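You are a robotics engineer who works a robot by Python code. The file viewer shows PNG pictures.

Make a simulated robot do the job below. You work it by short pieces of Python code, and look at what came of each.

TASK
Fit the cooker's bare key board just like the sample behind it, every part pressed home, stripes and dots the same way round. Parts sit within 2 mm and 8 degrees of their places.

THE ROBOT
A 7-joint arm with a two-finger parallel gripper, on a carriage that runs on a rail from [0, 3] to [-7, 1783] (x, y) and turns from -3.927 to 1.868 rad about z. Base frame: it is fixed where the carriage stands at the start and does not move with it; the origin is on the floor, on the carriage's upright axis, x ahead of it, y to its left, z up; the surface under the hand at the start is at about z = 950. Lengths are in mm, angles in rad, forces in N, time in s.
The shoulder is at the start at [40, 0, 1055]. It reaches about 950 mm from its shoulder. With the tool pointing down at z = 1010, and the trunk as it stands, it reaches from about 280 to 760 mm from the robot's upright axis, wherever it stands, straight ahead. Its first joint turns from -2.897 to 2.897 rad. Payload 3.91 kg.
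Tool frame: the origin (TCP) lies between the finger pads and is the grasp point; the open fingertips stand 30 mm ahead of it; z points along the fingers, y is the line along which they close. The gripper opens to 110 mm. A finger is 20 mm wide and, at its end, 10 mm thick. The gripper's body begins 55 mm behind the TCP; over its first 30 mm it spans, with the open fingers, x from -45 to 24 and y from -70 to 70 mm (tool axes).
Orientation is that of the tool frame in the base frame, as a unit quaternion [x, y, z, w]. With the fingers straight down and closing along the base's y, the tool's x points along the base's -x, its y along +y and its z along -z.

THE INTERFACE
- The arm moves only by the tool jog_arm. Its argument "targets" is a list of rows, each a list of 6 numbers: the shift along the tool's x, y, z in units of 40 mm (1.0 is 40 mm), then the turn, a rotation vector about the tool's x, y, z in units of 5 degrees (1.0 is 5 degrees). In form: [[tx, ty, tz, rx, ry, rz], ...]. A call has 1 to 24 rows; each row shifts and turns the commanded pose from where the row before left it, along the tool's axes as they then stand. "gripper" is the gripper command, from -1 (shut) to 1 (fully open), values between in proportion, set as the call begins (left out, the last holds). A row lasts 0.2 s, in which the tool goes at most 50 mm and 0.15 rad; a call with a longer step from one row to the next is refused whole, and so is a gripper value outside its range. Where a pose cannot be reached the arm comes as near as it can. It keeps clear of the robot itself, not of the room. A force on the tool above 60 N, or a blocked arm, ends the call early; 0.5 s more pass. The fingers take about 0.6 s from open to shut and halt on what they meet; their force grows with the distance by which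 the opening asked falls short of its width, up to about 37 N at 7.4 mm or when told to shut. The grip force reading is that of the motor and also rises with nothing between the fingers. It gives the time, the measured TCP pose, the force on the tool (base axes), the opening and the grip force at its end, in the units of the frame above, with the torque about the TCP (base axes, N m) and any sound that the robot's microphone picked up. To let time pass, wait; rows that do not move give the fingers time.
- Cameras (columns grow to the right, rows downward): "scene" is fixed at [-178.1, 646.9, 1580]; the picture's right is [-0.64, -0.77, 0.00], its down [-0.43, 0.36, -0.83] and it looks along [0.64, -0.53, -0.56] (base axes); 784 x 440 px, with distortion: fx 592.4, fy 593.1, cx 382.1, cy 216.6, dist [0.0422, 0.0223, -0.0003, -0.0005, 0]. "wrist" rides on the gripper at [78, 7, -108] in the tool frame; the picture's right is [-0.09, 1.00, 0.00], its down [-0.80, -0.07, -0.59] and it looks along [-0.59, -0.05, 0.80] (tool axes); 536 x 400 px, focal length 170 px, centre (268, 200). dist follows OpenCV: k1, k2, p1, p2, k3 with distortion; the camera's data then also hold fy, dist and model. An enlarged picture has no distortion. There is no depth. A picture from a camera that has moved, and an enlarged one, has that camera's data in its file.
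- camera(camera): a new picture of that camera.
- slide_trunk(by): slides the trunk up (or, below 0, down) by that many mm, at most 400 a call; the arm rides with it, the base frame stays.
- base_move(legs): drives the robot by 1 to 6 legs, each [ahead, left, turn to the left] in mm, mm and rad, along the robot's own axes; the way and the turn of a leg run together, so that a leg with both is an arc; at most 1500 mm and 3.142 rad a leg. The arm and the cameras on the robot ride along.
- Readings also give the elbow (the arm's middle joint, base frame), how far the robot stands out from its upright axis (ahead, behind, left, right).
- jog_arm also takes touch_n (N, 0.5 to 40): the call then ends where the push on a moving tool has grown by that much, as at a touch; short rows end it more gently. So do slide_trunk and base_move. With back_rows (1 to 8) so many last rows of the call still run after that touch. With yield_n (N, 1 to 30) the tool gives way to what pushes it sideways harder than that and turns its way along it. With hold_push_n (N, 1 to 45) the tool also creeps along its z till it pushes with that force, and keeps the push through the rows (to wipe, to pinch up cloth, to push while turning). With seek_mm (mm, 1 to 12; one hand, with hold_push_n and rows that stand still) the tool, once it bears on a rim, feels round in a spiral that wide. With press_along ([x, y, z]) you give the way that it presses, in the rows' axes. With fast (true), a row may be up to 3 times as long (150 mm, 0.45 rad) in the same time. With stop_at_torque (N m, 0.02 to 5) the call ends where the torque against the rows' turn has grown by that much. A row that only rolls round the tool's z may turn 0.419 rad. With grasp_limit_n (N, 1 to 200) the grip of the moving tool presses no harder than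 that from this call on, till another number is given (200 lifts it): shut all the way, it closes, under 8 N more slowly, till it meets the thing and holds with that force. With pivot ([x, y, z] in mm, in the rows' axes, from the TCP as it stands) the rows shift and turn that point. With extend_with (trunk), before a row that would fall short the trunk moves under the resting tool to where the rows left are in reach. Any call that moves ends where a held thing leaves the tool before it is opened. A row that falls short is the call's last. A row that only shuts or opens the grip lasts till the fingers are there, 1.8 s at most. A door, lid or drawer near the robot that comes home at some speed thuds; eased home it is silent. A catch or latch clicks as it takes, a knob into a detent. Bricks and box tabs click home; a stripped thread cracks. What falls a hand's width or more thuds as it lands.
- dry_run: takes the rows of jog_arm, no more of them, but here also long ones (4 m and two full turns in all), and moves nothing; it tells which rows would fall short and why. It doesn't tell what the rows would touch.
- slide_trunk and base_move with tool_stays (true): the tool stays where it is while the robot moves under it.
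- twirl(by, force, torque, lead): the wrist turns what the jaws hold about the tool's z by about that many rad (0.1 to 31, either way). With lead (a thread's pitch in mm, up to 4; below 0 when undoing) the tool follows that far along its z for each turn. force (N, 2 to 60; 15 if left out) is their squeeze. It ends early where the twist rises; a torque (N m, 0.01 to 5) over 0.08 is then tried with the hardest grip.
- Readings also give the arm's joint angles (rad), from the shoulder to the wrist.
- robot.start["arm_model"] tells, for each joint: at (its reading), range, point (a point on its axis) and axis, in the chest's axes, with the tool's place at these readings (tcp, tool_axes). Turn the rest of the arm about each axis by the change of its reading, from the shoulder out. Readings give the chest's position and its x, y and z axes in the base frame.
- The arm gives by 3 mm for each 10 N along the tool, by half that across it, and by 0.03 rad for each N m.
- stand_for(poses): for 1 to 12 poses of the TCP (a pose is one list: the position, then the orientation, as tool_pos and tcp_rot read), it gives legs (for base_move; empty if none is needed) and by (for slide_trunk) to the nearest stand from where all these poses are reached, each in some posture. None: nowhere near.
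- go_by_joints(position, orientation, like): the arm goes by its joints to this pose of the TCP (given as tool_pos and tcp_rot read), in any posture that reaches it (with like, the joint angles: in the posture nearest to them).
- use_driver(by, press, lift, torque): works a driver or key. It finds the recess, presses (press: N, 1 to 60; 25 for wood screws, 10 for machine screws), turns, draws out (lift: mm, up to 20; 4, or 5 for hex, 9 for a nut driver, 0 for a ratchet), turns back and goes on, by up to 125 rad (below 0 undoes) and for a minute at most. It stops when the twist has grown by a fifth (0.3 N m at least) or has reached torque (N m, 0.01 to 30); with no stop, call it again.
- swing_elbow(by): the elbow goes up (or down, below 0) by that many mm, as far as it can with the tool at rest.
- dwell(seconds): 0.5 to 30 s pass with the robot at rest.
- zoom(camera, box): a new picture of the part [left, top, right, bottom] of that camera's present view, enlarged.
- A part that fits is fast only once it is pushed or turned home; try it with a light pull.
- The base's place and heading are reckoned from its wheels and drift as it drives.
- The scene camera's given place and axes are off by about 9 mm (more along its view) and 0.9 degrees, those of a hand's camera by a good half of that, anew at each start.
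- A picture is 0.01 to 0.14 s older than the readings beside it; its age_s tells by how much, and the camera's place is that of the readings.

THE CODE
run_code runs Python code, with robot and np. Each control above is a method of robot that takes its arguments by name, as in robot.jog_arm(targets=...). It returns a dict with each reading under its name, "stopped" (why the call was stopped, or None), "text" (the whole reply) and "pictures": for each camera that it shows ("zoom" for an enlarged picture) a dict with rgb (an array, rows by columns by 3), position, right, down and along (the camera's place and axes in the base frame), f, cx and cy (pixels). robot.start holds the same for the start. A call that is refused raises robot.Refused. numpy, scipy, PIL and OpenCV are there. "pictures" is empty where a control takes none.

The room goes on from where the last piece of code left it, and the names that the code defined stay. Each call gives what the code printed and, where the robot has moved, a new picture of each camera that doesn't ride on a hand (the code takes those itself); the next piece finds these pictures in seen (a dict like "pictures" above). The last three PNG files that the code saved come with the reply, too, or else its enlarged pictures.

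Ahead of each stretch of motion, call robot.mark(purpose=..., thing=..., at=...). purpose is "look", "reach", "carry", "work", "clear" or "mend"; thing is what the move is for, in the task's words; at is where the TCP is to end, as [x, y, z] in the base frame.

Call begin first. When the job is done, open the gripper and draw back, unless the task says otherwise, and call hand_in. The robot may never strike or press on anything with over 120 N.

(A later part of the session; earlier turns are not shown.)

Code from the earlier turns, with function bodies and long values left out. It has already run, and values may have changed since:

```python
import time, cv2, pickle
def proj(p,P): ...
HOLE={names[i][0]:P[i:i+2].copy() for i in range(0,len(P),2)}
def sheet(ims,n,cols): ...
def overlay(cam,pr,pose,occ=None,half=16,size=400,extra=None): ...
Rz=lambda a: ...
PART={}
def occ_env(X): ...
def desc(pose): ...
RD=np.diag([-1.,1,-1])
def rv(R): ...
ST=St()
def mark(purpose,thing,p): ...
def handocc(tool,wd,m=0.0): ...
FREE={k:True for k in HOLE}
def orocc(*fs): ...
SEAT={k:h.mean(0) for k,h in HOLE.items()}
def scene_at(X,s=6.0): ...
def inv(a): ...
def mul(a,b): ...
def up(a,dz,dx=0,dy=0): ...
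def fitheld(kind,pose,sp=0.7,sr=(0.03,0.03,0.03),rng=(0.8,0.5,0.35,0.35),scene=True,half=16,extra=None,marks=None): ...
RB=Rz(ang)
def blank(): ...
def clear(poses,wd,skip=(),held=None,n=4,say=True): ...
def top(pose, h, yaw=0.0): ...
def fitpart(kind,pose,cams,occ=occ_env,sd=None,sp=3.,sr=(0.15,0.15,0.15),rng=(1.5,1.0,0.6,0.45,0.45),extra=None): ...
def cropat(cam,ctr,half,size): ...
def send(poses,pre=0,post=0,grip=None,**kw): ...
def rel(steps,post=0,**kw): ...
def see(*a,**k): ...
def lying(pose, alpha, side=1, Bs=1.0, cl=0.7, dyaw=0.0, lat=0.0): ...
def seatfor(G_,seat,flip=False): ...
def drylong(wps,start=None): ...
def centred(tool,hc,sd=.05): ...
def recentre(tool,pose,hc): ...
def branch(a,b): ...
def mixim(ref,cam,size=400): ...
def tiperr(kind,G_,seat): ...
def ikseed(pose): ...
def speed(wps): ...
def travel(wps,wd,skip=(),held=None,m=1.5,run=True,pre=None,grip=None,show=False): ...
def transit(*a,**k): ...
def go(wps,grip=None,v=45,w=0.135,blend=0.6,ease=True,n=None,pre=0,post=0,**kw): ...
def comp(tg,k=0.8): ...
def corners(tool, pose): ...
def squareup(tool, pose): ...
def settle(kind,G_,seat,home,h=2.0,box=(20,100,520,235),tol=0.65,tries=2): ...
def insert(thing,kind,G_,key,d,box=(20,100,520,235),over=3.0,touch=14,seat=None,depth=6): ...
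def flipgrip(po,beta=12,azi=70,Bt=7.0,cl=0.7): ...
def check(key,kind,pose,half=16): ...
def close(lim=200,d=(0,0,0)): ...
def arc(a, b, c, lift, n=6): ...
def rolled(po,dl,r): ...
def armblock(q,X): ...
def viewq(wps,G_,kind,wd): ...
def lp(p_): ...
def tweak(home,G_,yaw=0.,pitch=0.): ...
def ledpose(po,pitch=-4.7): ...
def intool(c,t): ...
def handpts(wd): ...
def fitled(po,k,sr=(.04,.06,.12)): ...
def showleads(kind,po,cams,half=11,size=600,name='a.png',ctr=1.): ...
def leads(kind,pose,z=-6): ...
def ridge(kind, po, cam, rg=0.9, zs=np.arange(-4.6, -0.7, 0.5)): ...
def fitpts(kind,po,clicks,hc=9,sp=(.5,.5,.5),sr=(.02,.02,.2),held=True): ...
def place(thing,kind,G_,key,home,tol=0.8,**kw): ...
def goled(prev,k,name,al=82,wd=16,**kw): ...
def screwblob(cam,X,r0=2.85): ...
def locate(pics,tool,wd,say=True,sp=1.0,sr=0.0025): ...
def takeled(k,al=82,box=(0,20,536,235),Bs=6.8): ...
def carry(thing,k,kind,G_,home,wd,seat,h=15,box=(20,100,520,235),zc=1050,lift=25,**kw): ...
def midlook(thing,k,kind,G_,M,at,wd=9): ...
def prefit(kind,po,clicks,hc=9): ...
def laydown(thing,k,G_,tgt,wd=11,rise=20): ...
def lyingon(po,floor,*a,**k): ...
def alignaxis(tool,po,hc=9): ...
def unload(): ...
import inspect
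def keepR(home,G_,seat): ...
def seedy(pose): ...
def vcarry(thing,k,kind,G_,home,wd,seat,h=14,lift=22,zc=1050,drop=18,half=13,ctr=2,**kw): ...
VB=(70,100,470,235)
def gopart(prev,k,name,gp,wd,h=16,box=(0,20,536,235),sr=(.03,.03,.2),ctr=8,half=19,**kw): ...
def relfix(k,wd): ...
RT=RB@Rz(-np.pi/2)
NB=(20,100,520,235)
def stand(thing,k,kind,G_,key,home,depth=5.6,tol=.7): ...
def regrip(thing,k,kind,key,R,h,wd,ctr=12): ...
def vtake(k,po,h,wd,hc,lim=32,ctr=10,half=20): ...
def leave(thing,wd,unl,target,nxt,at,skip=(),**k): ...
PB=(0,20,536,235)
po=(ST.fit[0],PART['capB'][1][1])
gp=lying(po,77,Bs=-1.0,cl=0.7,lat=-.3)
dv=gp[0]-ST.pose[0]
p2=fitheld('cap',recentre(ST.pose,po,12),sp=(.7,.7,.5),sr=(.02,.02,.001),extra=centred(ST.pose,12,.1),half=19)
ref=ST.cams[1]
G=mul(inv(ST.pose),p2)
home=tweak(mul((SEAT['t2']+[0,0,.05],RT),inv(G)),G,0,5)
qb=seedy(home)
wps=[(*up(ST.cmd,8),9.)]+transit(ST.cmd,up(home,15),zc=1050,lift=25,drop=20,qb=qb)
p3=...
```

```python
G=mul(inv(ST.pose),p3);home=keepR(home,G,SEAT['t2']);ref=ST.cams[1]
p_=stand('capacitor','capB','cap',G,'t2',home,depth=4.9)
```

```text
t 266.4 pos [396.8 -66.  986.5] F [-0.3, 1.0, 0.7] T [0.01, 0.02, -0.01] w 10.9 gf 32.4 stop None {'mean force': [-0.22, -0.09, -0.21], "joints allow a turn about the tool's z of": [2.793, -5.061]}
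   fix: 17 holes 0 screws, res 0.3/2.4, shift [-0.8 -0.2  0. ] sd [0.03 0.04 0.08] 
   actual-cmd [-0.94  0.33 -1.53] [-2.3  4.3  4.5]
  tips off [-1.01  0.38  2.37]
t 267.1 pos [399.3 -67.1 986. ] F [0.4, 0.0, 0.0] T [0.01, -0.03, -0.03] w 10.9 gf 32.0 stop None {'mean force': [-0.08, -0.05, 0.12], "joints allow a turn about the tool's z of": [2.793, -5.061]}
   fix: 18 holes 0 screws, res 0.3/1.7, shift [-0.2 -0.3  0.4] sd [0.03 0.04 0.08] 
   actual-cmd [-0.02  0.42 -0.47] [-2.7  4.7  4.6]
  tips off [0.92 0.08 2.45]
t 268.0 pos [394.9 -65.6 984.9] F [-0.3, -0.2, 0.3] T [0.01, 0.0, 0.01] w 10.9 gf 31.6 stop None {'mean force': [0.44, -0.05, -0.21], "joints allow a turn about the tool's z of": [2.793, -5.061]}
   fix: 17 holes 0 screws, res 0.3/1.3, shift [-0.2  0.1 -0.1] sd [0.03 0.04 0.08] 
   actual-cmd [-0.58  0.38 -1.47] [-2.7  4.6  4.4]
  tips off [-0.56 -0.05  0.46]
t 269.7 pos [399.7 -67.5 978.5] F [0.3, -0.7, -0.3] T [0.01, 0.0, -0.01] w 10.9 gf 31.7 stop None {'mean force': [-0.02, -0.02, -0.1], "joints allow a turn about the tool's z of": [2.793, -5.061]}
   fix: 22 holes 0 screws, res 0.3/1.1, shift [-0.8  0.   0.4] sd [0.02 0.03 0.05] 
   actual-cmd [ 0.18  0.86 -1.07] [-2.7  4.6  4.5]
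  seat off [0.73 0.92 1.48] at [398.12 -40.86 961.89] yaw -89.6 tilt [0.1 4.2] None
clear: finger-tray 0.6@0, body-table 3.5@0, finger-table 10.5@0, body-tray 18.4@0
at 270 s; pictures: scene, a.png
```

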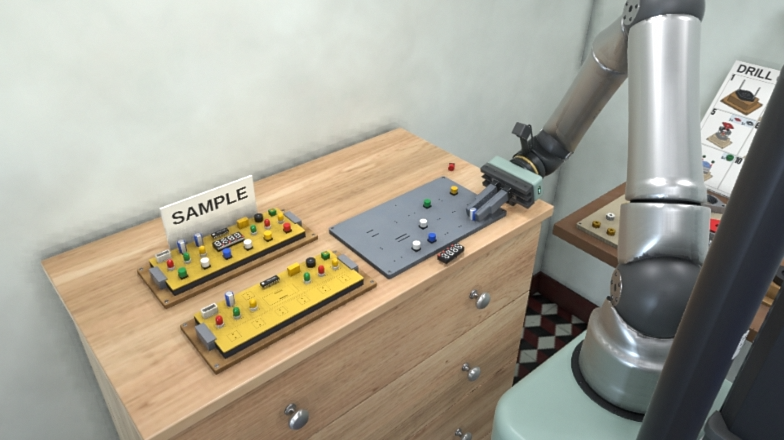

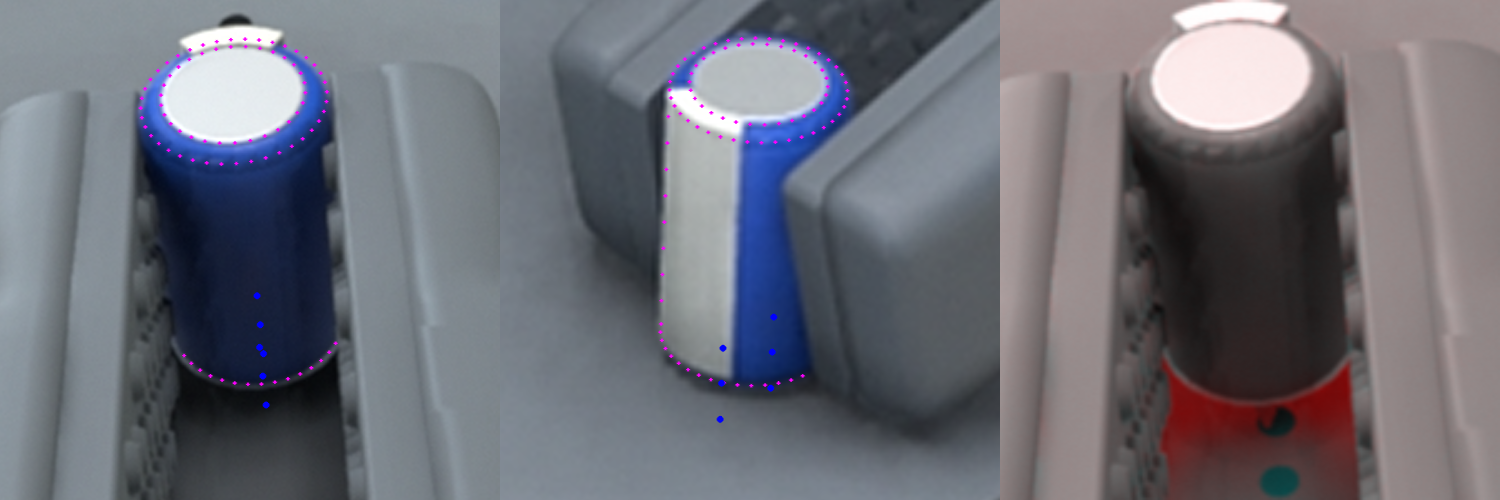

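```python
def settle(kind,G_,seat,home,h=2.0,box=(20,100,520,235),tol=0.65,tries=2):
    go([comp(up(home,6+h))],v=8,w=0.04,post=2);ST.aim=up(home,6+h)
    for i in range(tries+1):
        see(box=box,say=False);d=tiperr(kind,G_,seat);print('  tips off',np.round(d,2))
        if not ST.good or np.linalg.norm(d[:2])>3: return np.array([9,9,9.])
        if np.hypot(*d[:2])<tol or i==tries: break
        rel([(-.7*d[0],-.7*d[1],float(np.clip(1.5-d[2],-.7,0.5)))],post=2)
    return d
def insert(thing,kind,G_,key,d,box=(20,100,520,235),over=3.0,touch=14,seat=None,depth=6):
    seat=SEAT[key] if seat is None else seat
    mark('work',thing,ST.pose[0]-[0,0,d[2]+depth]);h=max(d[2]-0.8,0.2);D=d[2]+depth+over-h-1.5
    r=rel([(-.6*d[0],-.6*d[1],-h),(0,0,-1.5)]+[(0,0,-D/4)]*4,post=2,touch_n=touch)
    if key in FREE: FREE[key]=False
    see(box=box,near=seat+[0,0,5],say=False);po=mul(ST.pose,G_);print('  seat off',np.round(po[0]-seat,2),desc(po),r.get('heard'))
    return r,po
po=regrip('capacitor','capB','cap','t2',RT,10,17.5)
```

```text
w 0.135 max joint step [0.05 0.05 0.01 0.06 0.08 0.11 0.1 ] end q [ 0.31  0.08  0.2   2.23 -0.02  0.84  1.47]
clear: finger-capB 0.8@7, finger-tray 4.4@0, body-table 7.0@0, finger-table 14.3@0
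14 rows; every row is in reach
at 270 s; pictures: scene, z.png
```

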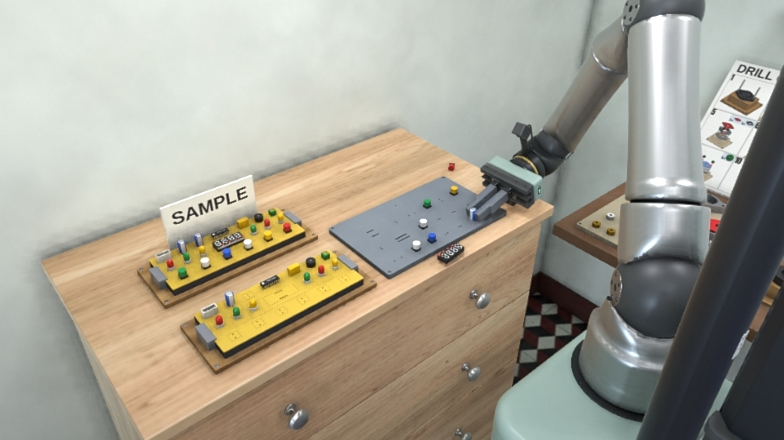

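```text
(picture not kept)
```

```python
src=inspect.getsource(regrip).replace('lift=14','lift=20').replace('zc=1026','zc=1028');exec(src)
po=regrip('capacitor','capB','cap','t2',RT,10,18)
```

```text
w 0.135 max joint step [0.05 0.05 0.01 0.06 0.08 0.12 0.1 ] end q [ 0.31  0.08  0.2   2.23 -0.02  0.84  1.47]
clear: finger-capB 2.4@0, finger-tray 4.5@0, body-table 7.1@0, finger-table 14.4@0
14 rows; every row is in reach
t 270.3 pos [398.2 -66.4 979.4] F [-0.1, 0.3, 0.0] T [-0.04, 0.0, 0.0] w 17.9 gf 0.0 stop None {'mean force': [0.12, -0.02, -0.13], "joints allow a turn about the tool's z of": [2.793, -5.061]}
[ 0.72  0.65 -0.38] at [398.11 -41.13 960.02] yaw -89.8 tilt [ 0.6 -1.3]
t 273.6 pos [ 396.7  -42.  1015.6] F [-0.5, 0.5, -0.9] T [-0.01, 0.01, -0.02] w 17.9 gf 0.2 stop None {'mean force': [0.06, -0.08, 0.08], "joints allow a turn about the tool's z of": [1.571, -4.538]}
   fix: 16 holes 1 screws, res 0.2/1.8, shift [-0.6  1.3 -0.1] sd [0.04 0.04 0.06] 
tool [ 397.    -41.06 1014.26] off aim [-0.39  0.72 -0.25] [-0.0016 -0.0041 -0.0002]
   actual-cmd [-0.39  0.72 -0.25] [-1.6 -4.1 -0.2]
[0.37 0.78 0.01] at [397.76 -41.   960.42] yaw -89.8 tilt [ 0.3 -0.4]
at 274 s; pictures: scene, a.png
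```

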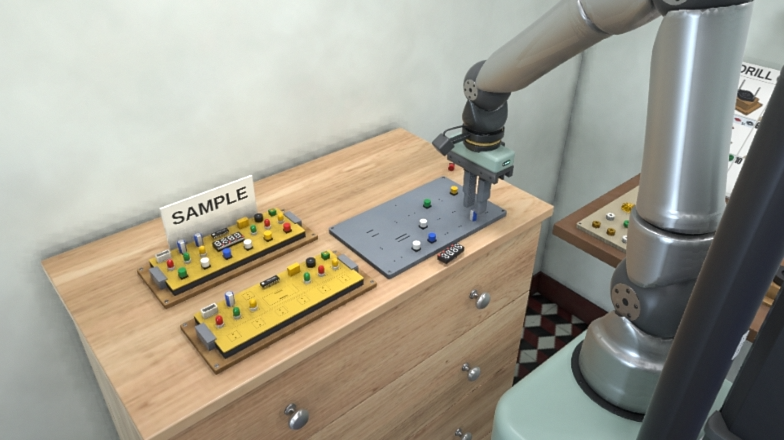

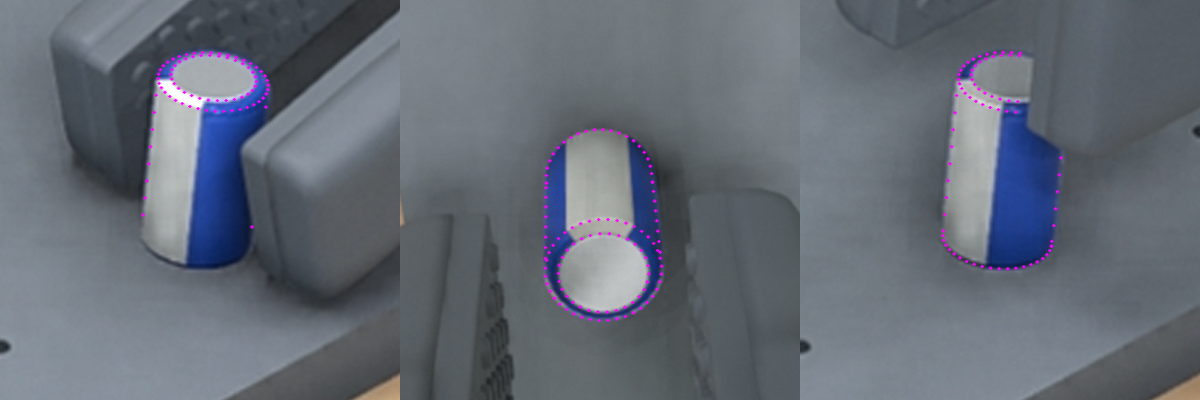

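```python
p2,G=vtake('capB',po,10,15,15);ref=ST.cams[1]
q=cropat(ST.cams[1],p2[0]+[0,0,12],14,700);im=q['rgb'].copy()
for a in(-35,-30,0,30,35):
    for z in(1,10,20.5):
        u=proj(q,p2[0]+p2[1]@(Rz(np.radians(a))@np.array([-6.1,0,z])));cv2.circle(im,(int(u[0]),int(u[1])),2,(255,0,0),-1)
sheet([im]+[cv2.resize(ST.ims[1],(700,700))],'a.png',2)
```

```text
t 274.7 pos [398.3 -41.2 999.8] F [0.2, 0.3, -0.2] T [-0.01, 0.0, 0.01] w 14.7 gf 0.0 stop None {'mean force': [-0.01, -0.12, 0.37], "joints allow a turn about the tool's z of": [1.571, -4.538]}
   fix: 18 holes 0 screws, res 0.2/1.2, shift [-0.3  0.7 -0.4] sd [0.03 0.03 0.05] 
   actual-cmd [ 0.42  0.5  -0.71] [-2.4 -5.  -0.2]
part in tool [ 0.15 -0.87 39.49]
t 275.4 pos [ 398.   -41.5 1000.9] F [-0.5, 1.0, 0.0] T [-0.01, -0.01, 0.02] w 14.7 gf 0.1 stop None {"joints allow a turn about the tool's z of": [1.571, -4.538]}
t 276.0 pos [ 398.3  -41.6 1000.8] F [-0.4, -0.3, 2.8] T [-0.03, 0.01, 0.01] w 10.8 gf 30.9 stop None {'mean force': [0.21, 0.19, 0.48], "joints allow a turn about the tool's z of": [1.571, -4.538]}
   fix: 18 holes 0 screws, res 0.2/0.8, shift [-0.5  0.1 -0.2] sd [0.03 0.03 0.05] 
   actual-cmd [0.66 1.03 0.24] [ 2.  -1.7 -0. ]
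cap at [397.96 -41.04 960.47] yaw -89.8 tilt [ 0.2 -0.8] moved [-0.03 -0.04  0.05] [ 0.4 -0.1 -0. ] 0.005 [68, 43]
[ 0.2  -0.04  0.05]
[-0.6  -0.05 40.38] [[-1.    -0.    -0.011]
 [-0.     1.     0.004]
 [ 0.011  0.004 -1.   ]]
at 276 s; pictures: scene, a.png
```

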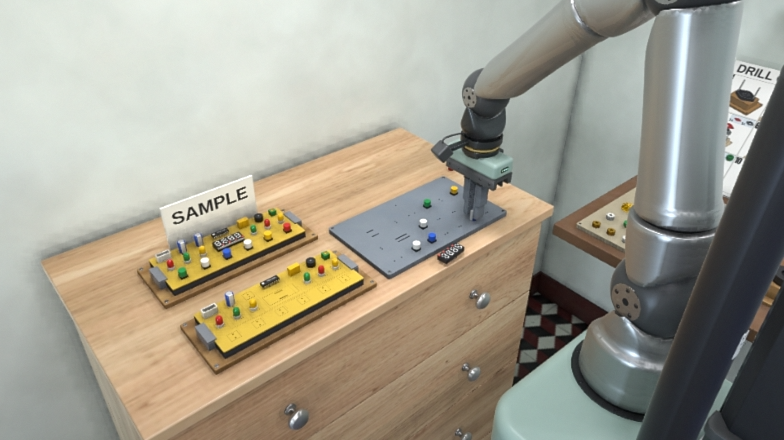

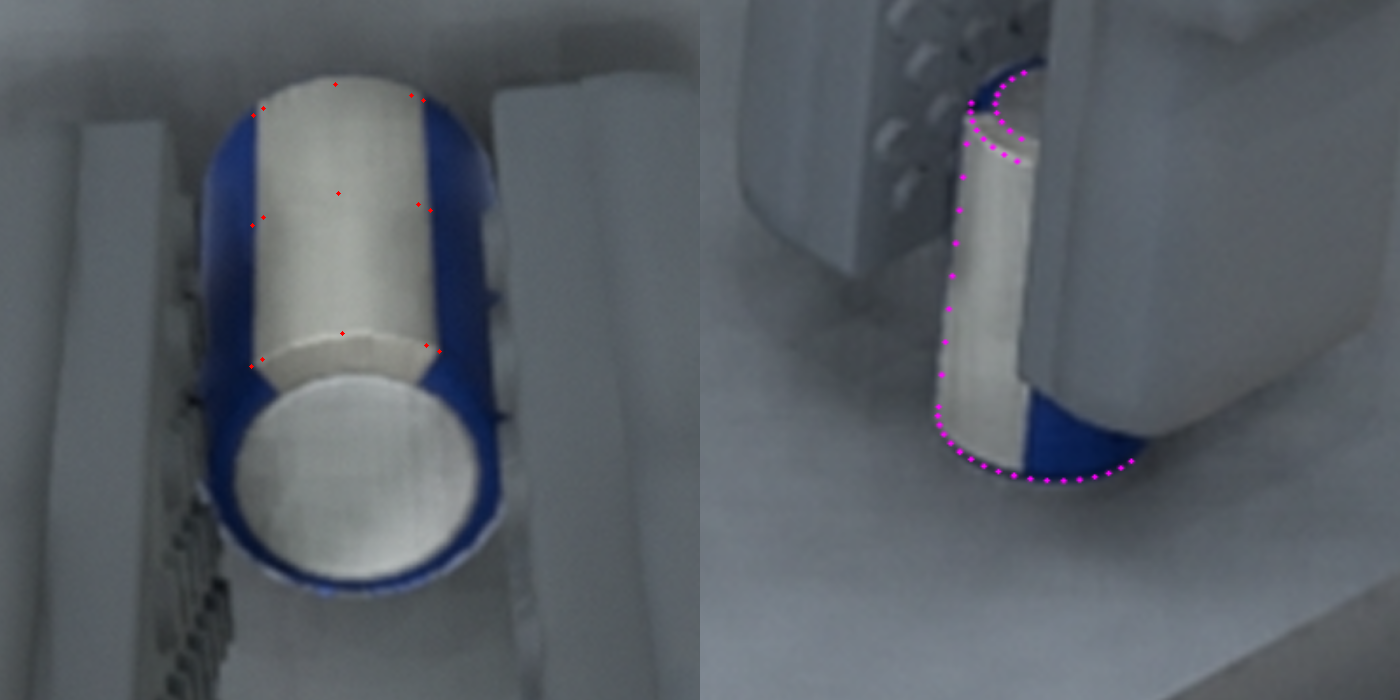

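```python
p2=(p2[0],p2[1]@Rz(np.radians(-.5)));G=mul(inv(ST.pose),p2)
home=seatfor(G,SEAT['cap2']);clear([up(home,h) for h in(15,6,0,-1)],16,skip=('capB',))
p_=vcarry('capacitor','capB','cap',G,home,10.8,SEAT['cap2'],half=17,ctr=6,zc=1060,drop=22)
FREE['t2']=True
```

```text
clear: finger-capA 4.5@1, finger-ic 5.7@3, finger-board 9.2@3, finger-yelA 14.6@3
w 0.135 max joint step [0.06 0.08 0.05 0.09 0.05 0.04 0.06] end q [-0.33  0.61  0.62  1.5  -0.38  1.14  1.  ]
clear: held-table 4.9@0, held-board 7.7@50, finger-capA 7.9@50, held-capA 17.1@48
17 rows; every row is in reach
t 279.9 pos [ 459.2  387.1 1026.7] F [-0.6, 0.4, -0.2] T [-0.01, 0.0, -0.01] w 10.8 gf 30.9 stop None {'mean force': [-0.42, 0.41, -0.31], "joints allow a turn about the tool's z of": [2.269, -4.538]}
q [-0.33, 0.618, 0.618, 1.497, -0.384, 1.14, 1.009]
   fix: 10 holes 4 screws, res 0.4/1.7, shift [-0.8 -1.1 -0.1] sd [0.05 0.03 0.06] 
tool [ 458.72  384.07 1026.52] off aim [-0.42  0.62 -2.24] [-0.0002 -0.001  -0.0034]
   actual-cmd [-0.42  0.62 -2.24] [-0.2 -1.  -3.4]
tips [-0.38  0.6   5.81] True
at 280 s; pictures: scene, a.png
```

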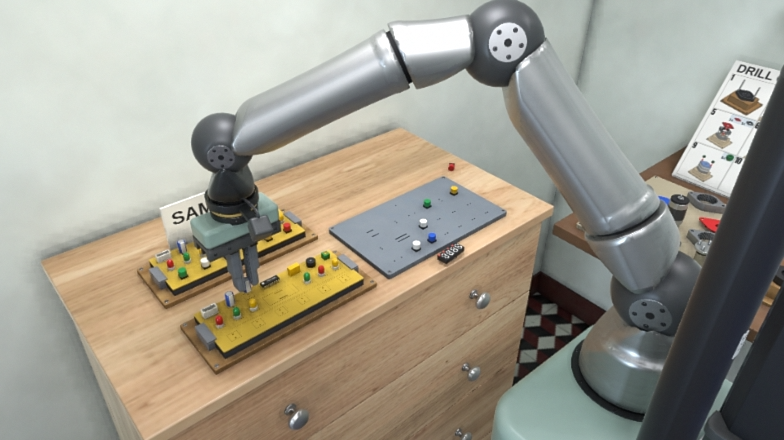

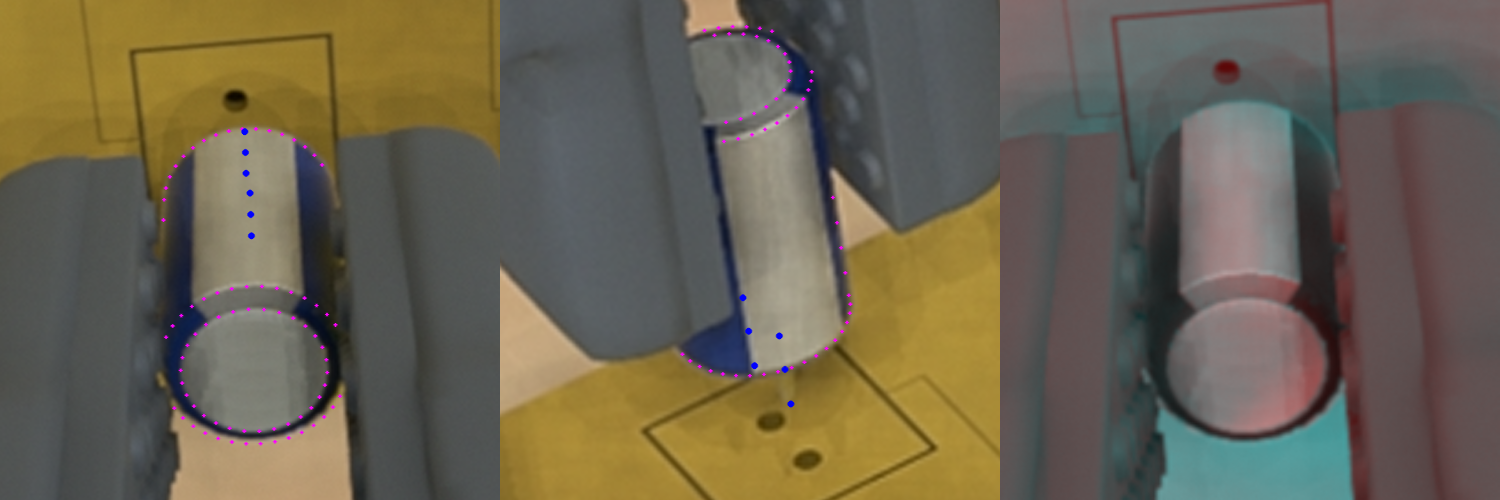

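```python
ref=ST.cams[1]
r,p_=place('capacitor','cap',G,'cap2',home,over=3.8,box=VB)
```

```text
t 280.7 pos [ 459.2  383.2 1021.5] F [0.1, -1.7, 1.9] T [-0.4, -0.02, 0.0] w 10.8 gf 31.3 stop None {'mean force': [0.11, -0.3, 0.07], "joints allow a turn about the tool's z of": [2.967, -4.538]}
   fix: 8 holes 2 screws, res 0.3/0.8, shift [-0.5 -1.7 -0.5] sd [0.06 0.03 0.1 ] 
   actual-cmd [-0.48  0.58 -2.3 ] [-3.2 -1.5  3.6]
  tips off [-0.09 -0.06  1.55]
t 282.5 pos [ 458.7  383.4 1014.7] F [0.9, 1.5, 7.6] T [0.08, -0.02, -0.01] w 10.8 gf 31.3 stop None {'mean force': [0.23, 2.28, 7.31], "joints allow a turn about the tool's z of": [2.967, -4.538], 'heard': 'snap'}
   fix: 9 holes 1 screws, res 0.1/1.2, shift [-0.4 -1.5 -0.5] sd [0.08 0.03 0.11] 
   actual-cmd [-0.92  0.22  1.45] [ 5.4 -2.3  3.9]
  seat off [-0.45 -0.01 -0.05] at [459.75 383.54 974.29] yaw 0.5 tilt [-0.1 -0.3] snap
at 283 s; pictures: scene, a.png
```

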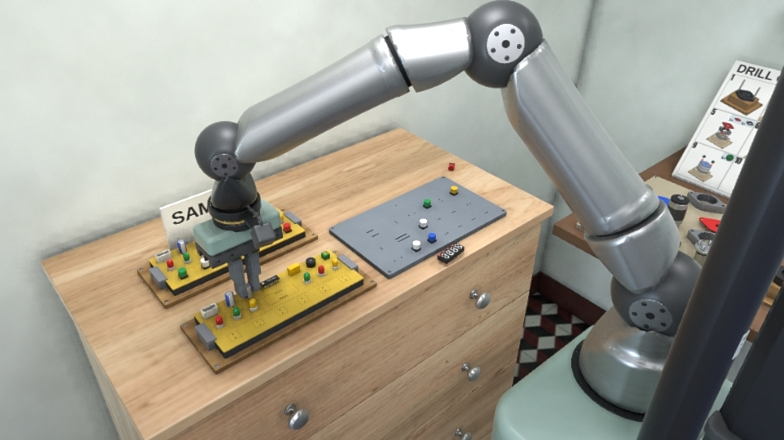

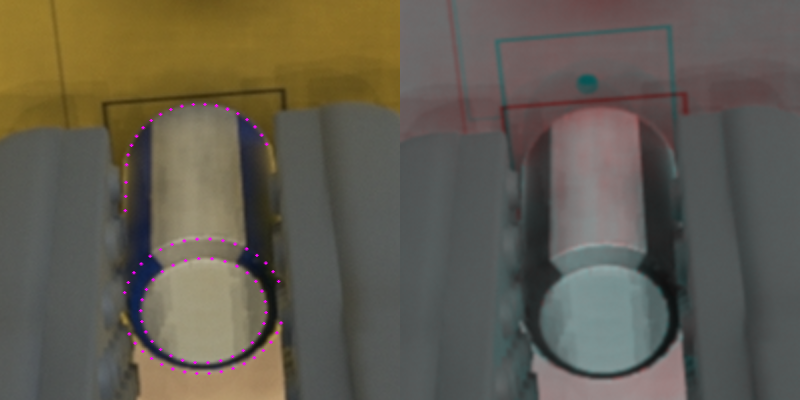

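```python
PART['capB']=['cap',(SEAT['cap2'].copy(),RB)];ST.done.append('cap2')
po=PART['disp'][1];gp=top(po,1.0);print(gp[0].round(1),gp[1].round(3));clear([gp],57,skip=())
c0=ST.cmd;ST.cmd=up(c0,unload()+.2)
for sg in(-1,1):
    qb=ikseed(gp);print(qb.round(2))
    if np.sign(qb[6])!=sg: qb[6]+=sg*2*np.pi
    wps=transit(ST.cmd,up(gp,16),zc=1055,lift=26,drop=18,qb=qb)
    travel(wps,16,run=False);print(drylong(wps+[gp]))
ST.cmd=c0
blank()
```

```text
[351.4  61.9 987.5] [[ 0.991  0.132  0.   ]
 [ 0.132 -0.991  0.   ]
 [ 0.     0.    -1.   ]]
clear: finger-disp 3.8@0, finger-table 7.0@0, finger-tray 7.5@0, finger-wbtn2 33.5@0
[-0.2   0.03  0.    2.38  0.    0.74 -3.08]
w 0.19 max joint step [0.15 0.08 0.11 0.05 0.08 0.03 0.22] end q [ 1.25  0.54  1.72  2.36 -0.66  0.98 -2.38]
clear: finger-capB 1.6@0, finger-capA 5.0@0, finger-disp 8.0@65, finger-ic 8.2@0
22 rows; every row is in reach
every row is in reach
[-0.2   0.03  0.    2.38  0.    0.74 -3.08]
w 0.19 max joint step [0.03 0.06 0.04 0.07 0.04 0.04 0.15] end q [-0.09 -0.01  0.1   2.36  0.    0.79  3.2 ]
clear: finger-capB 1.6@0, finger-capA 5.0@0, finger-disp 8.0@59, finger-ic 8.3@0
20 rows; every row is in reach
every row is in reach
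at 283 s; pictures: scene, z.png
```

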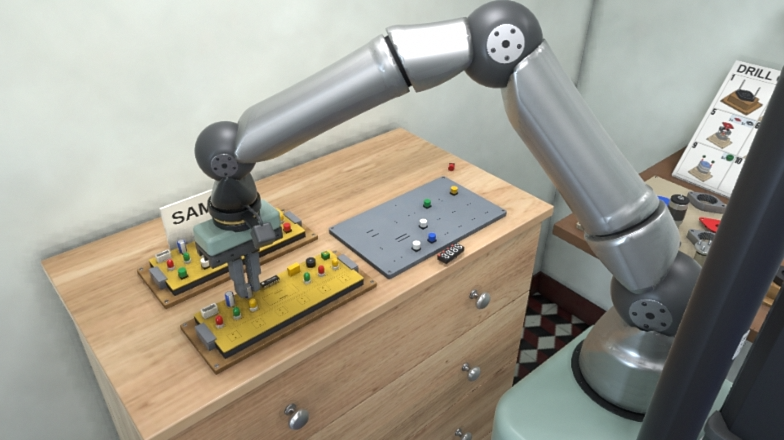

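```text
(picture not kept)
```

```python
def leave2(thing,wd,wd2,target,nxt,at,lift=24,skip=(),**k):
    F=np.array(ST.r.get('mean force',ST.r['ft_force']));dxy=np.where(abs(F[:2])>1.5,np.clip(F[:2]*0.15,-1,1),0)
    c0=ST.cmd;c1=up(c0,unload()+.2,*dxy);c2=up(c1,lift);ST.cmd=c2;wps=transit(c2,target,lift=8,**k)
    good=clear([up(c1,h) for h in(0,5,10,15,20)],wd,skip=skip)>1 and clear([c2],wd2)>2 and travel(wps,wd2,run=False,m=2.0);ST.cmd=c0
    if good:
        mark('clear',thing,c2[0]);send([c1,c1,c1,up(c1,lift*.25),up(c1,lift*.65),c2],grip=wd)
        mark('reach',nxt,at);w=speed(wps);go(wps,v=42,w=w,post=2,grip=wd2,**({'fast':True} if w>0.136 else {}));print('q',ST.r['joint angles'])
    return good
qb=ikseed(gp)
if leave2('capacitor',16,58,up(gp,16),'display',gp[0],zc=1055,drop=18,qb=qb):
    see(near=po[0]+[0,0,5])
    sc=scene_at(po[0]);oc=orocc(occ_env,handocc(ST.pose,58,.5))
    pr,p2,d_,e=fitpart('disp',po,[ST.cams[1],sc],oc,sp=(1,1,.3),sr=(.01,.01,.03),rng=(1.2,.8,.5,.4));print(desc(p2),(p2[0]-po[0]).round(2))
    sheet([overlay(c,pr,p2,oc,half=32,size=500) for c in(ST.cams[1],sc)]+[cv2.resize(check('cap2','cap',PART['capB'][1],half=22),(500,500))],'a.png',3)
else: blank()
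```

```text
clear: finger-capB 1.9@0, finger-capA 4.6@0, finger-ic 6.6@0, finger-board 11.5@0
clear: finger-capA 14.7@0, finger-grnA 25.1@0, finger-conn 26.0@0, finger-capB 27.3@0
w 0.19 max joint step [0.15 0.08 0.11 0.05 0.08 0.03 0.22] end q [ 1.25  0.54  1.71  2.36 -0.66  0.98 -2.38]
clear: finger-disp 9.1@62, finger-tray 15.1@62, finger-capA 16.7@0, finger-table 23.0@62
21 rows; every row is in reach
t 284.1 pos [ 460.3  381.  1038.1] F [0.9, -0.3, -0.2] T [0.0, 0.01, -0.02] w 16.2 gf 0.0 stop None {"joints allow a turn about the tool's z of": [2.269, -4.363]}
t 288.7 pos [ 349.4   62.5 1001. ] F [0.2, 0.1, 0.3] T [0.01, 0.02, 0.03] w 57.6 gf 0.1 stop None {'mean force': [0.17, 0.1, 0.23], "joints allow a turn about the tool's z of": [6.283, -1.222]}
q [1.204, 0.679, 1.74, 2.363, -0.778, 1.07, -2.248]
   fix: 10 holes 2 screws, res 0.2/1.8, shift [ 1.   0.1 -0.4] sd [0.09 0.02 0.11] 
tool [ 350.62   63.37 1000.62] off aim [-0.82  1.44 -2.9 ] [0.0021 0.0027 0.0003]
   actual-cmd [-0.82  1.44 -2.9 ] [2.1 2.7 0.3]
at [351.58  61.86 956.44] yaw -172.5 tilt [0.7 0.1] [ 0.14 -0.07 -0.09]
cap2 seated [-0.16 -0.1  -0.31] at [460.03 383.46 974.03] yaw -1.3 tilt [ 0.4 -0.2]
at 289 s; pictures: scene, a.png
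```

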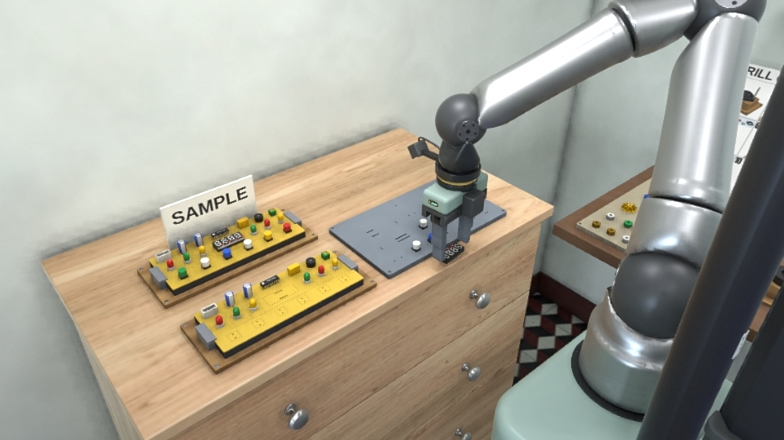

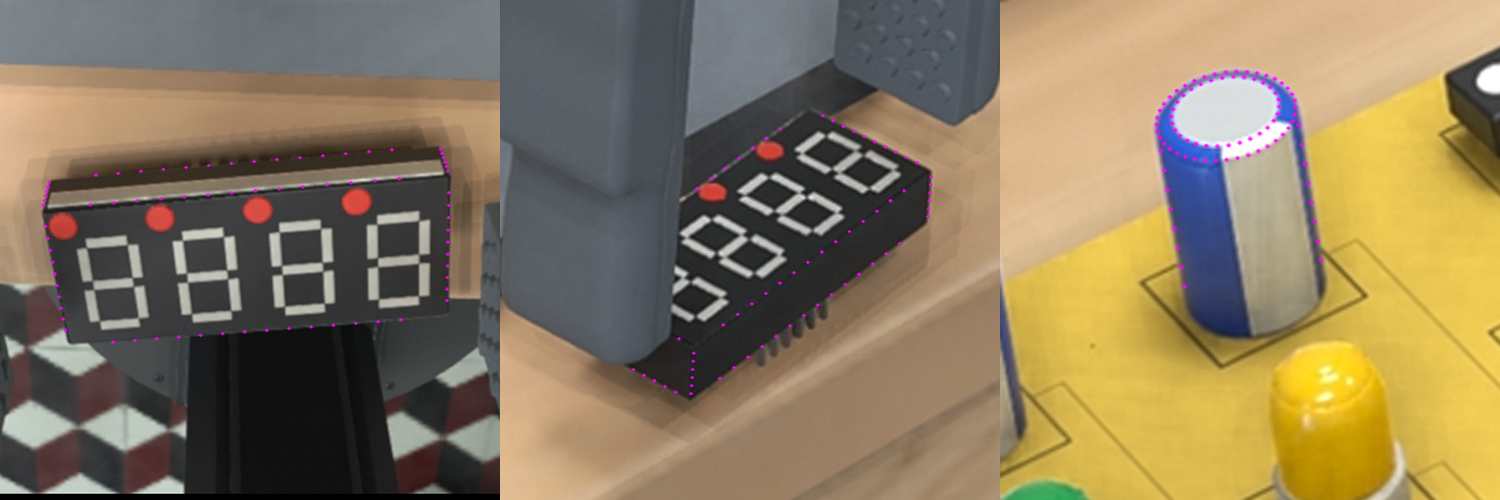

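```python
po=(p2[0]*[1,1,0]+[0,0,956.53],Rz(np.radians(-172.5)));PART['disp'][1]=po
gp=top(po,2.2);go([comp(gp)],v=8,grip=54,post=2);ST.aim=gp
see(near=po[0]+[0,0,5],say=False);g_=mul(inv(ST.pose),po);print('part in tool',g_[0].round(2),np.degrees(rv(g_[1]@RD.T)).round(1))
dv=gp[0]-ST.pose[0];print(dv.round(2))
if abs(g_[0][1])>1.0 or abs(dv[2])>1.0:
    rel([.65*dv],post=1)
close(36);see(near=po[0]+[0,0,5],say=False)
p2=fitheld('disp',recentre(ST.pose,squareup(ST.pose,po),5),sp=(.5,.5,.3),sr=(.01,.01,.005),extra=centred(ST.pose,5,.15),half=32);print((p2[0]-po[0]).round(2))
G=mul(inv(ST.pose),p2);print(G[0].round(2),G[1].round(3));ref=ST.cams[1]
sheet([cv2.resize(i,(600,600)) for i in ST.ims],'a.png',2)
```

```text
t 289.8 pos [352.   60.4 988.8] F [0.7, 0.5, 0.4] T [0.01, 0.0, 0.01] w 53.8 gf 0.1 stop None {'mean force': [0.11, -0.16, 0.11], "joints allow a turn about the tool's z of": [5.934, -1.222]}
   fix: 10 holes 2 screws, res 0.2/1.9, shift [ 1.3  0.2 -0.4] sd [0.07 0.02 0.1 ] 
   actual-cmd [ 0.09  1.04 -2.09] [2.7 3.1 2.1]
part in tool [-0.66 -0.15 32.44] [-0.1  0.1  0.1]
[-0.74  0.12 -0.24]
t 290.8 pos [352.3  61.6 988.9] F [-0.9, -0.9, -0.2] T [0.02, 0.0, 0.0] w 48.6 gf 36.6 stop None {'mean force': [-0.23, 0.0, 0.1], "joints allow a turn about the tool's z of": [5.934, -1.222]}
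   fix: 10 holes 2 screws, res 0.3/1.9, shift [ 1.6  0.1 -0.2] sd [0.07 0.02 0.1 ] 
   actual-cmd [ 0.12  0.93 -2.04] [1.4 2.1 1.9]
disp at [351.46  61.53 956.65] yaw -172.4 tilt [1.  0.5] moved [-0.16  0.03  0.12] [-0.5  1.   0. ] 0.004 [38, 34]
[-0.12 -0.33  0.12]
[-0.87  0.   32.36] [[-1.     0.     0.017]
 [ 0.     1.    -0.007]
 [-0.017 -0.007 -1.   ]]
at 291 s; pictures: scene, a.png
```

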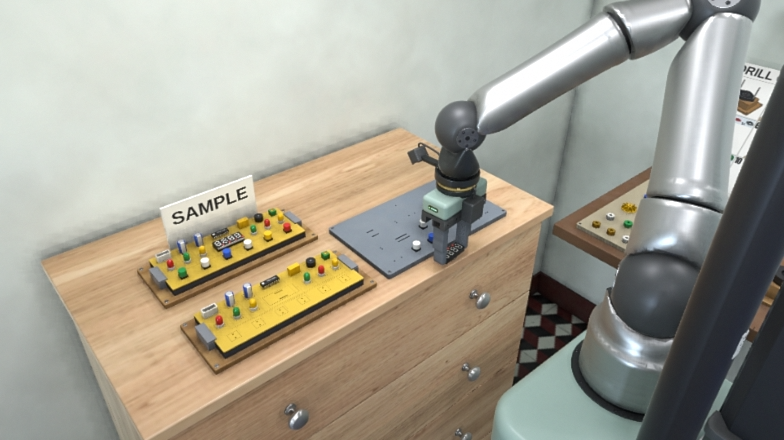

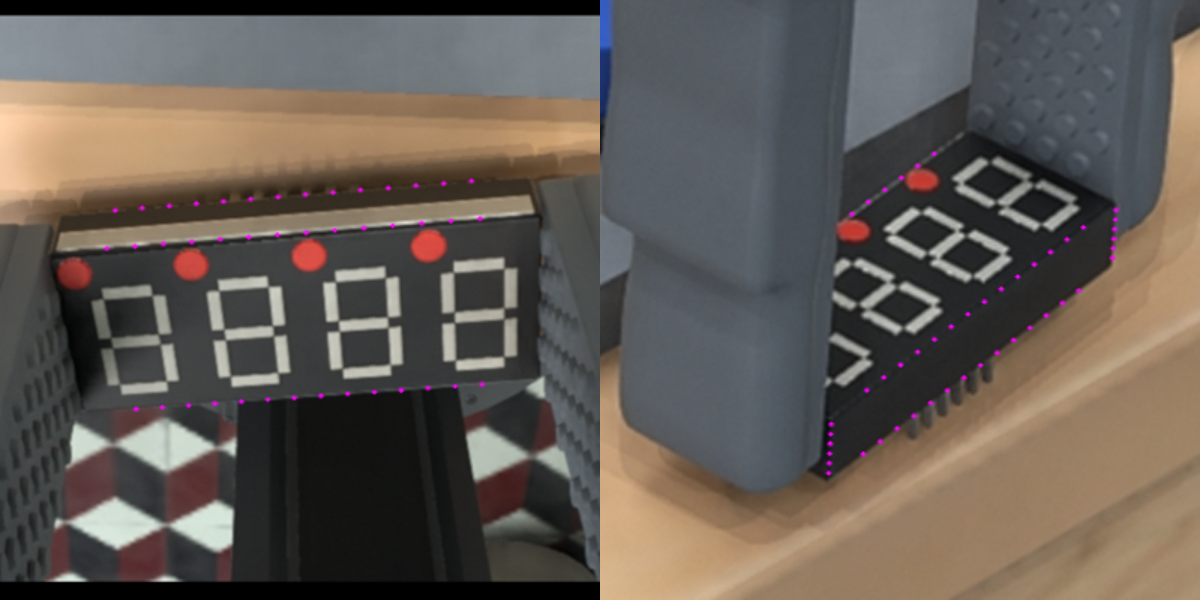

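```python
p2=squareup(ST.pose,(np.array([351.56,61.53,956.55]),po[1]));G=mul(inv(ST.pose),p2)
home=seatfor(G,SEAT['disp']);clear([up(home,h) for h in(15,6,0,-1)],53.5,skip=('disp',))
print(np.round(HOLE['disp'],2)[:,:2].tolist() if 'disp' in HOLE else None)
p_=vcarry('display','disp','disp',G,home,48.6,SEAT['disp'],half=30,ctr=2,zc=1058,drop=22,lift=26,h=15)
```

```text
clear: finger-board 1.5@3, finger-grnB 4.1@3, finger-yelA 4.2@3, finger-capB 13.9@0
None
w 0.22 max joint step [0.14 0.07 0.12 0.07 0.11 0.06 0.24] end q [-0.27  0.5   0.61  1.69 -0.32  1.05  0.98]
clear: held-table 3.4@0, finger-grnB 8.2@59, finger-yelA 8.3@59, held-board 8.8@59
20 rows; every row is in reach
t 295.4 pos [ 431.8  345.4 1021.5] F [0.1, 0.5, -0.4] T [0.02, -0.01, 0.0] w 48.6 gf 37.1 stop None {'mean force': [0.44, -0.13, -0.47], "joints allow a turn about the tool's z of": [2.269, -4.538]}
q [-0.269, 0.503, 0.607, 1.691, -0.326, 1.045, 0.979]
   fix: 15 holes 4 screws, res 0.4/1.4, shift [-0.5 -1.8 -0.2] sd [0.04 0.02 0.04] 
tool [ 431.28  343.88 1019.73] off aim [ 0.69 -0.61 -2.12] [ 0.0007 -0.0029 -0.0014]
   actual-cmd [ 0.69 -0.61 -2.12] [ 0.7 -2.9 -1.4]
tips [ 0.8  -0.59  6.93] True
at 295 s; pictures: scene, a.png
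```

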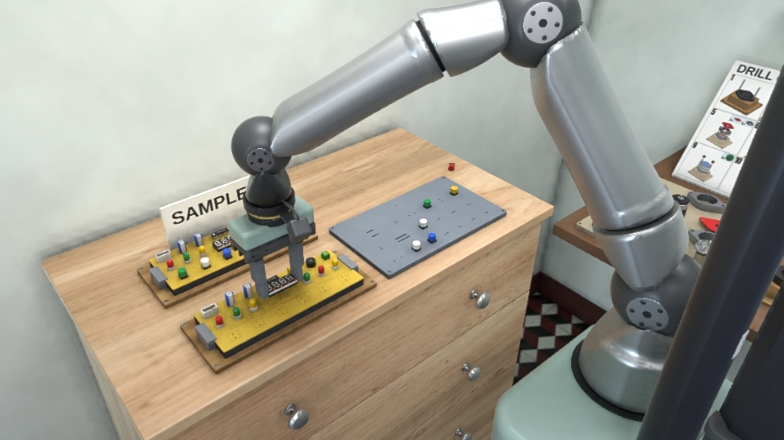

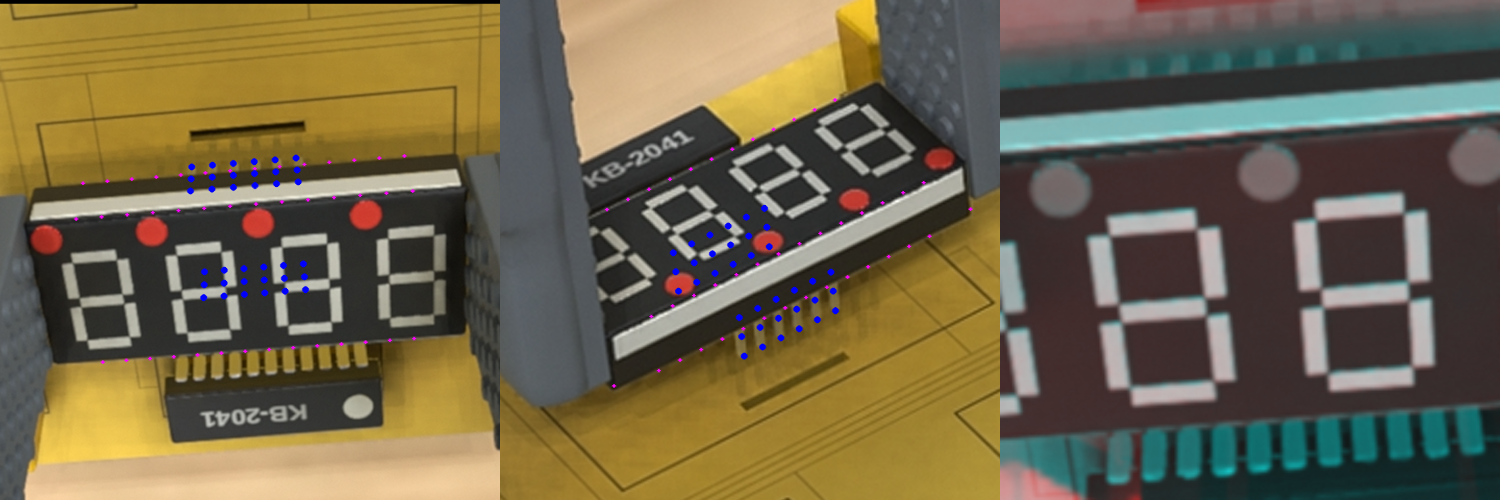

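```python
ims=[]
for c in ST.fc:
    q=cropat(c,p_[0]+[-7.5,0,-8],14,750);im=q['rgb'].copy()
    for z in(-6.0,):
        for u in proj(q,leads('disp',p_,z)[:6]): cv2.circle(im,(int(u[0]),int(u[1])),3,(0,0,255),-1)
    for u in proj(q,leads('disp',(SEAT['disp'],RB),0)[:6]): cv2.circle(im,(int(u[0]),int(u[1])),3,(255,0,0),-1)
    ims.append(im)
sheet(ims,'a.png',2)
```

```text
at 295 s; pictures: a.png
```

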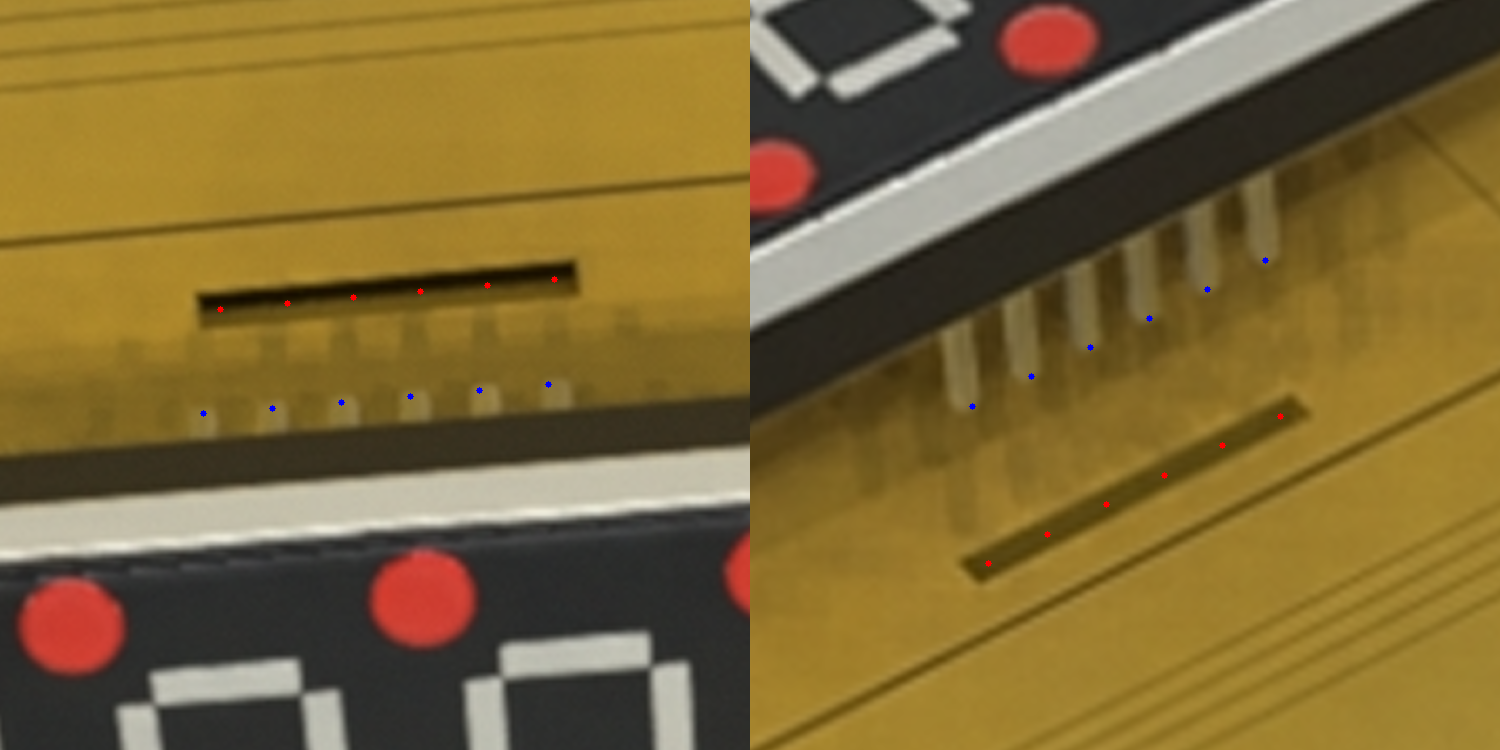

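```python
G=mul(inv(ST.pose),up(p_,0,0,.2));home=keepR(home,G,SEAT['disp']);ref=ST.cams[1]
d=settle('disp',G,SEAT['disp'],home,h=1.8,box=VB,tol=.4,tries=2)
def dview():
    p_=mul(ST.pose,G);see(box=VB,near=p_[0]+[-7,0,-5],say=False);p_=mul(ST.pose,G);ims=[];print(desc(p_))
    for c in (ST.cams[1],scene_at(p_[0])):
        q=cropat(c,p_[0]+[-7.5,0,-6],14,750);im=q['rgb'].copy()
        for u in proj(q,leads('disp',p_,-6)[:6]): cv2.circle(im,(int(u[0]),int(u[1])),3,(0,0,255),-1)
        for u in proj(q,leads('disp',(SEAT['disp'],RB),0)[:6]): cv2.circle(im,(int(u[0]),int(u[1])),3,(255,0,0),-1)
        ims.append(im)
    sheet(ims,'a.png',2)
dview()
```

```text
t 296.2 pos [ 430.5  344.  1014. ] F [-0.8, -0.4, -0.2] T [-0.02, 0.01, -0.03] w 48.6 gf 37.3 stop None {'mean force': [0.17, 0.33, 0.0], "joints allow a turn about the tool's z of": [2.269, -4.538]}
   fix: 14 holes 4 screws, res 0.4/2.7, shift [ 0.1 -2.  -0.1] sd [0.05 0.02 0.04] 
   actual-cmd [-0.29 -0.97 -1.18] [ 1.4 -4.  -0.7]
  tips off [-0.74 -0.44  2.37]
t 296.9 pos [ 429.   344.1 1014.4] F [-0.5, -0.6, 0.0] T [-0.01, 0.01, -0.01] w 48.6 gf 37.3 stop None {'mean force': [-0.05, 0.1, 0.1], "joints allow a turn about the tool's z of": [2.269, -4.538]}
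   fix: 14 holes 4 screws, res 0.5/2.5, shift [-0.9 -1.4 -0.3] sd [0.05 0.02 0.04] 
   actual-cmd [-0.07 -0.5  -1.47] [ 1.2 -3.7 -0.6]
  tips off [-0.01  0.33  1.38]
   fix: 17 holes 4 screws, res 0.5/3.8, shift [-0.8 -1.4 -0.3] sd [0.05 0.02 0.04] 
   actual-cmd [-0.05 -0.52 -1.46] [ 1.3 -3.7 -0.7]
at [431.39 344.82 981.73] yaw 0.2 tilt [-0.1 -0.1]
at 297 s; pictures: scene, a.png
```

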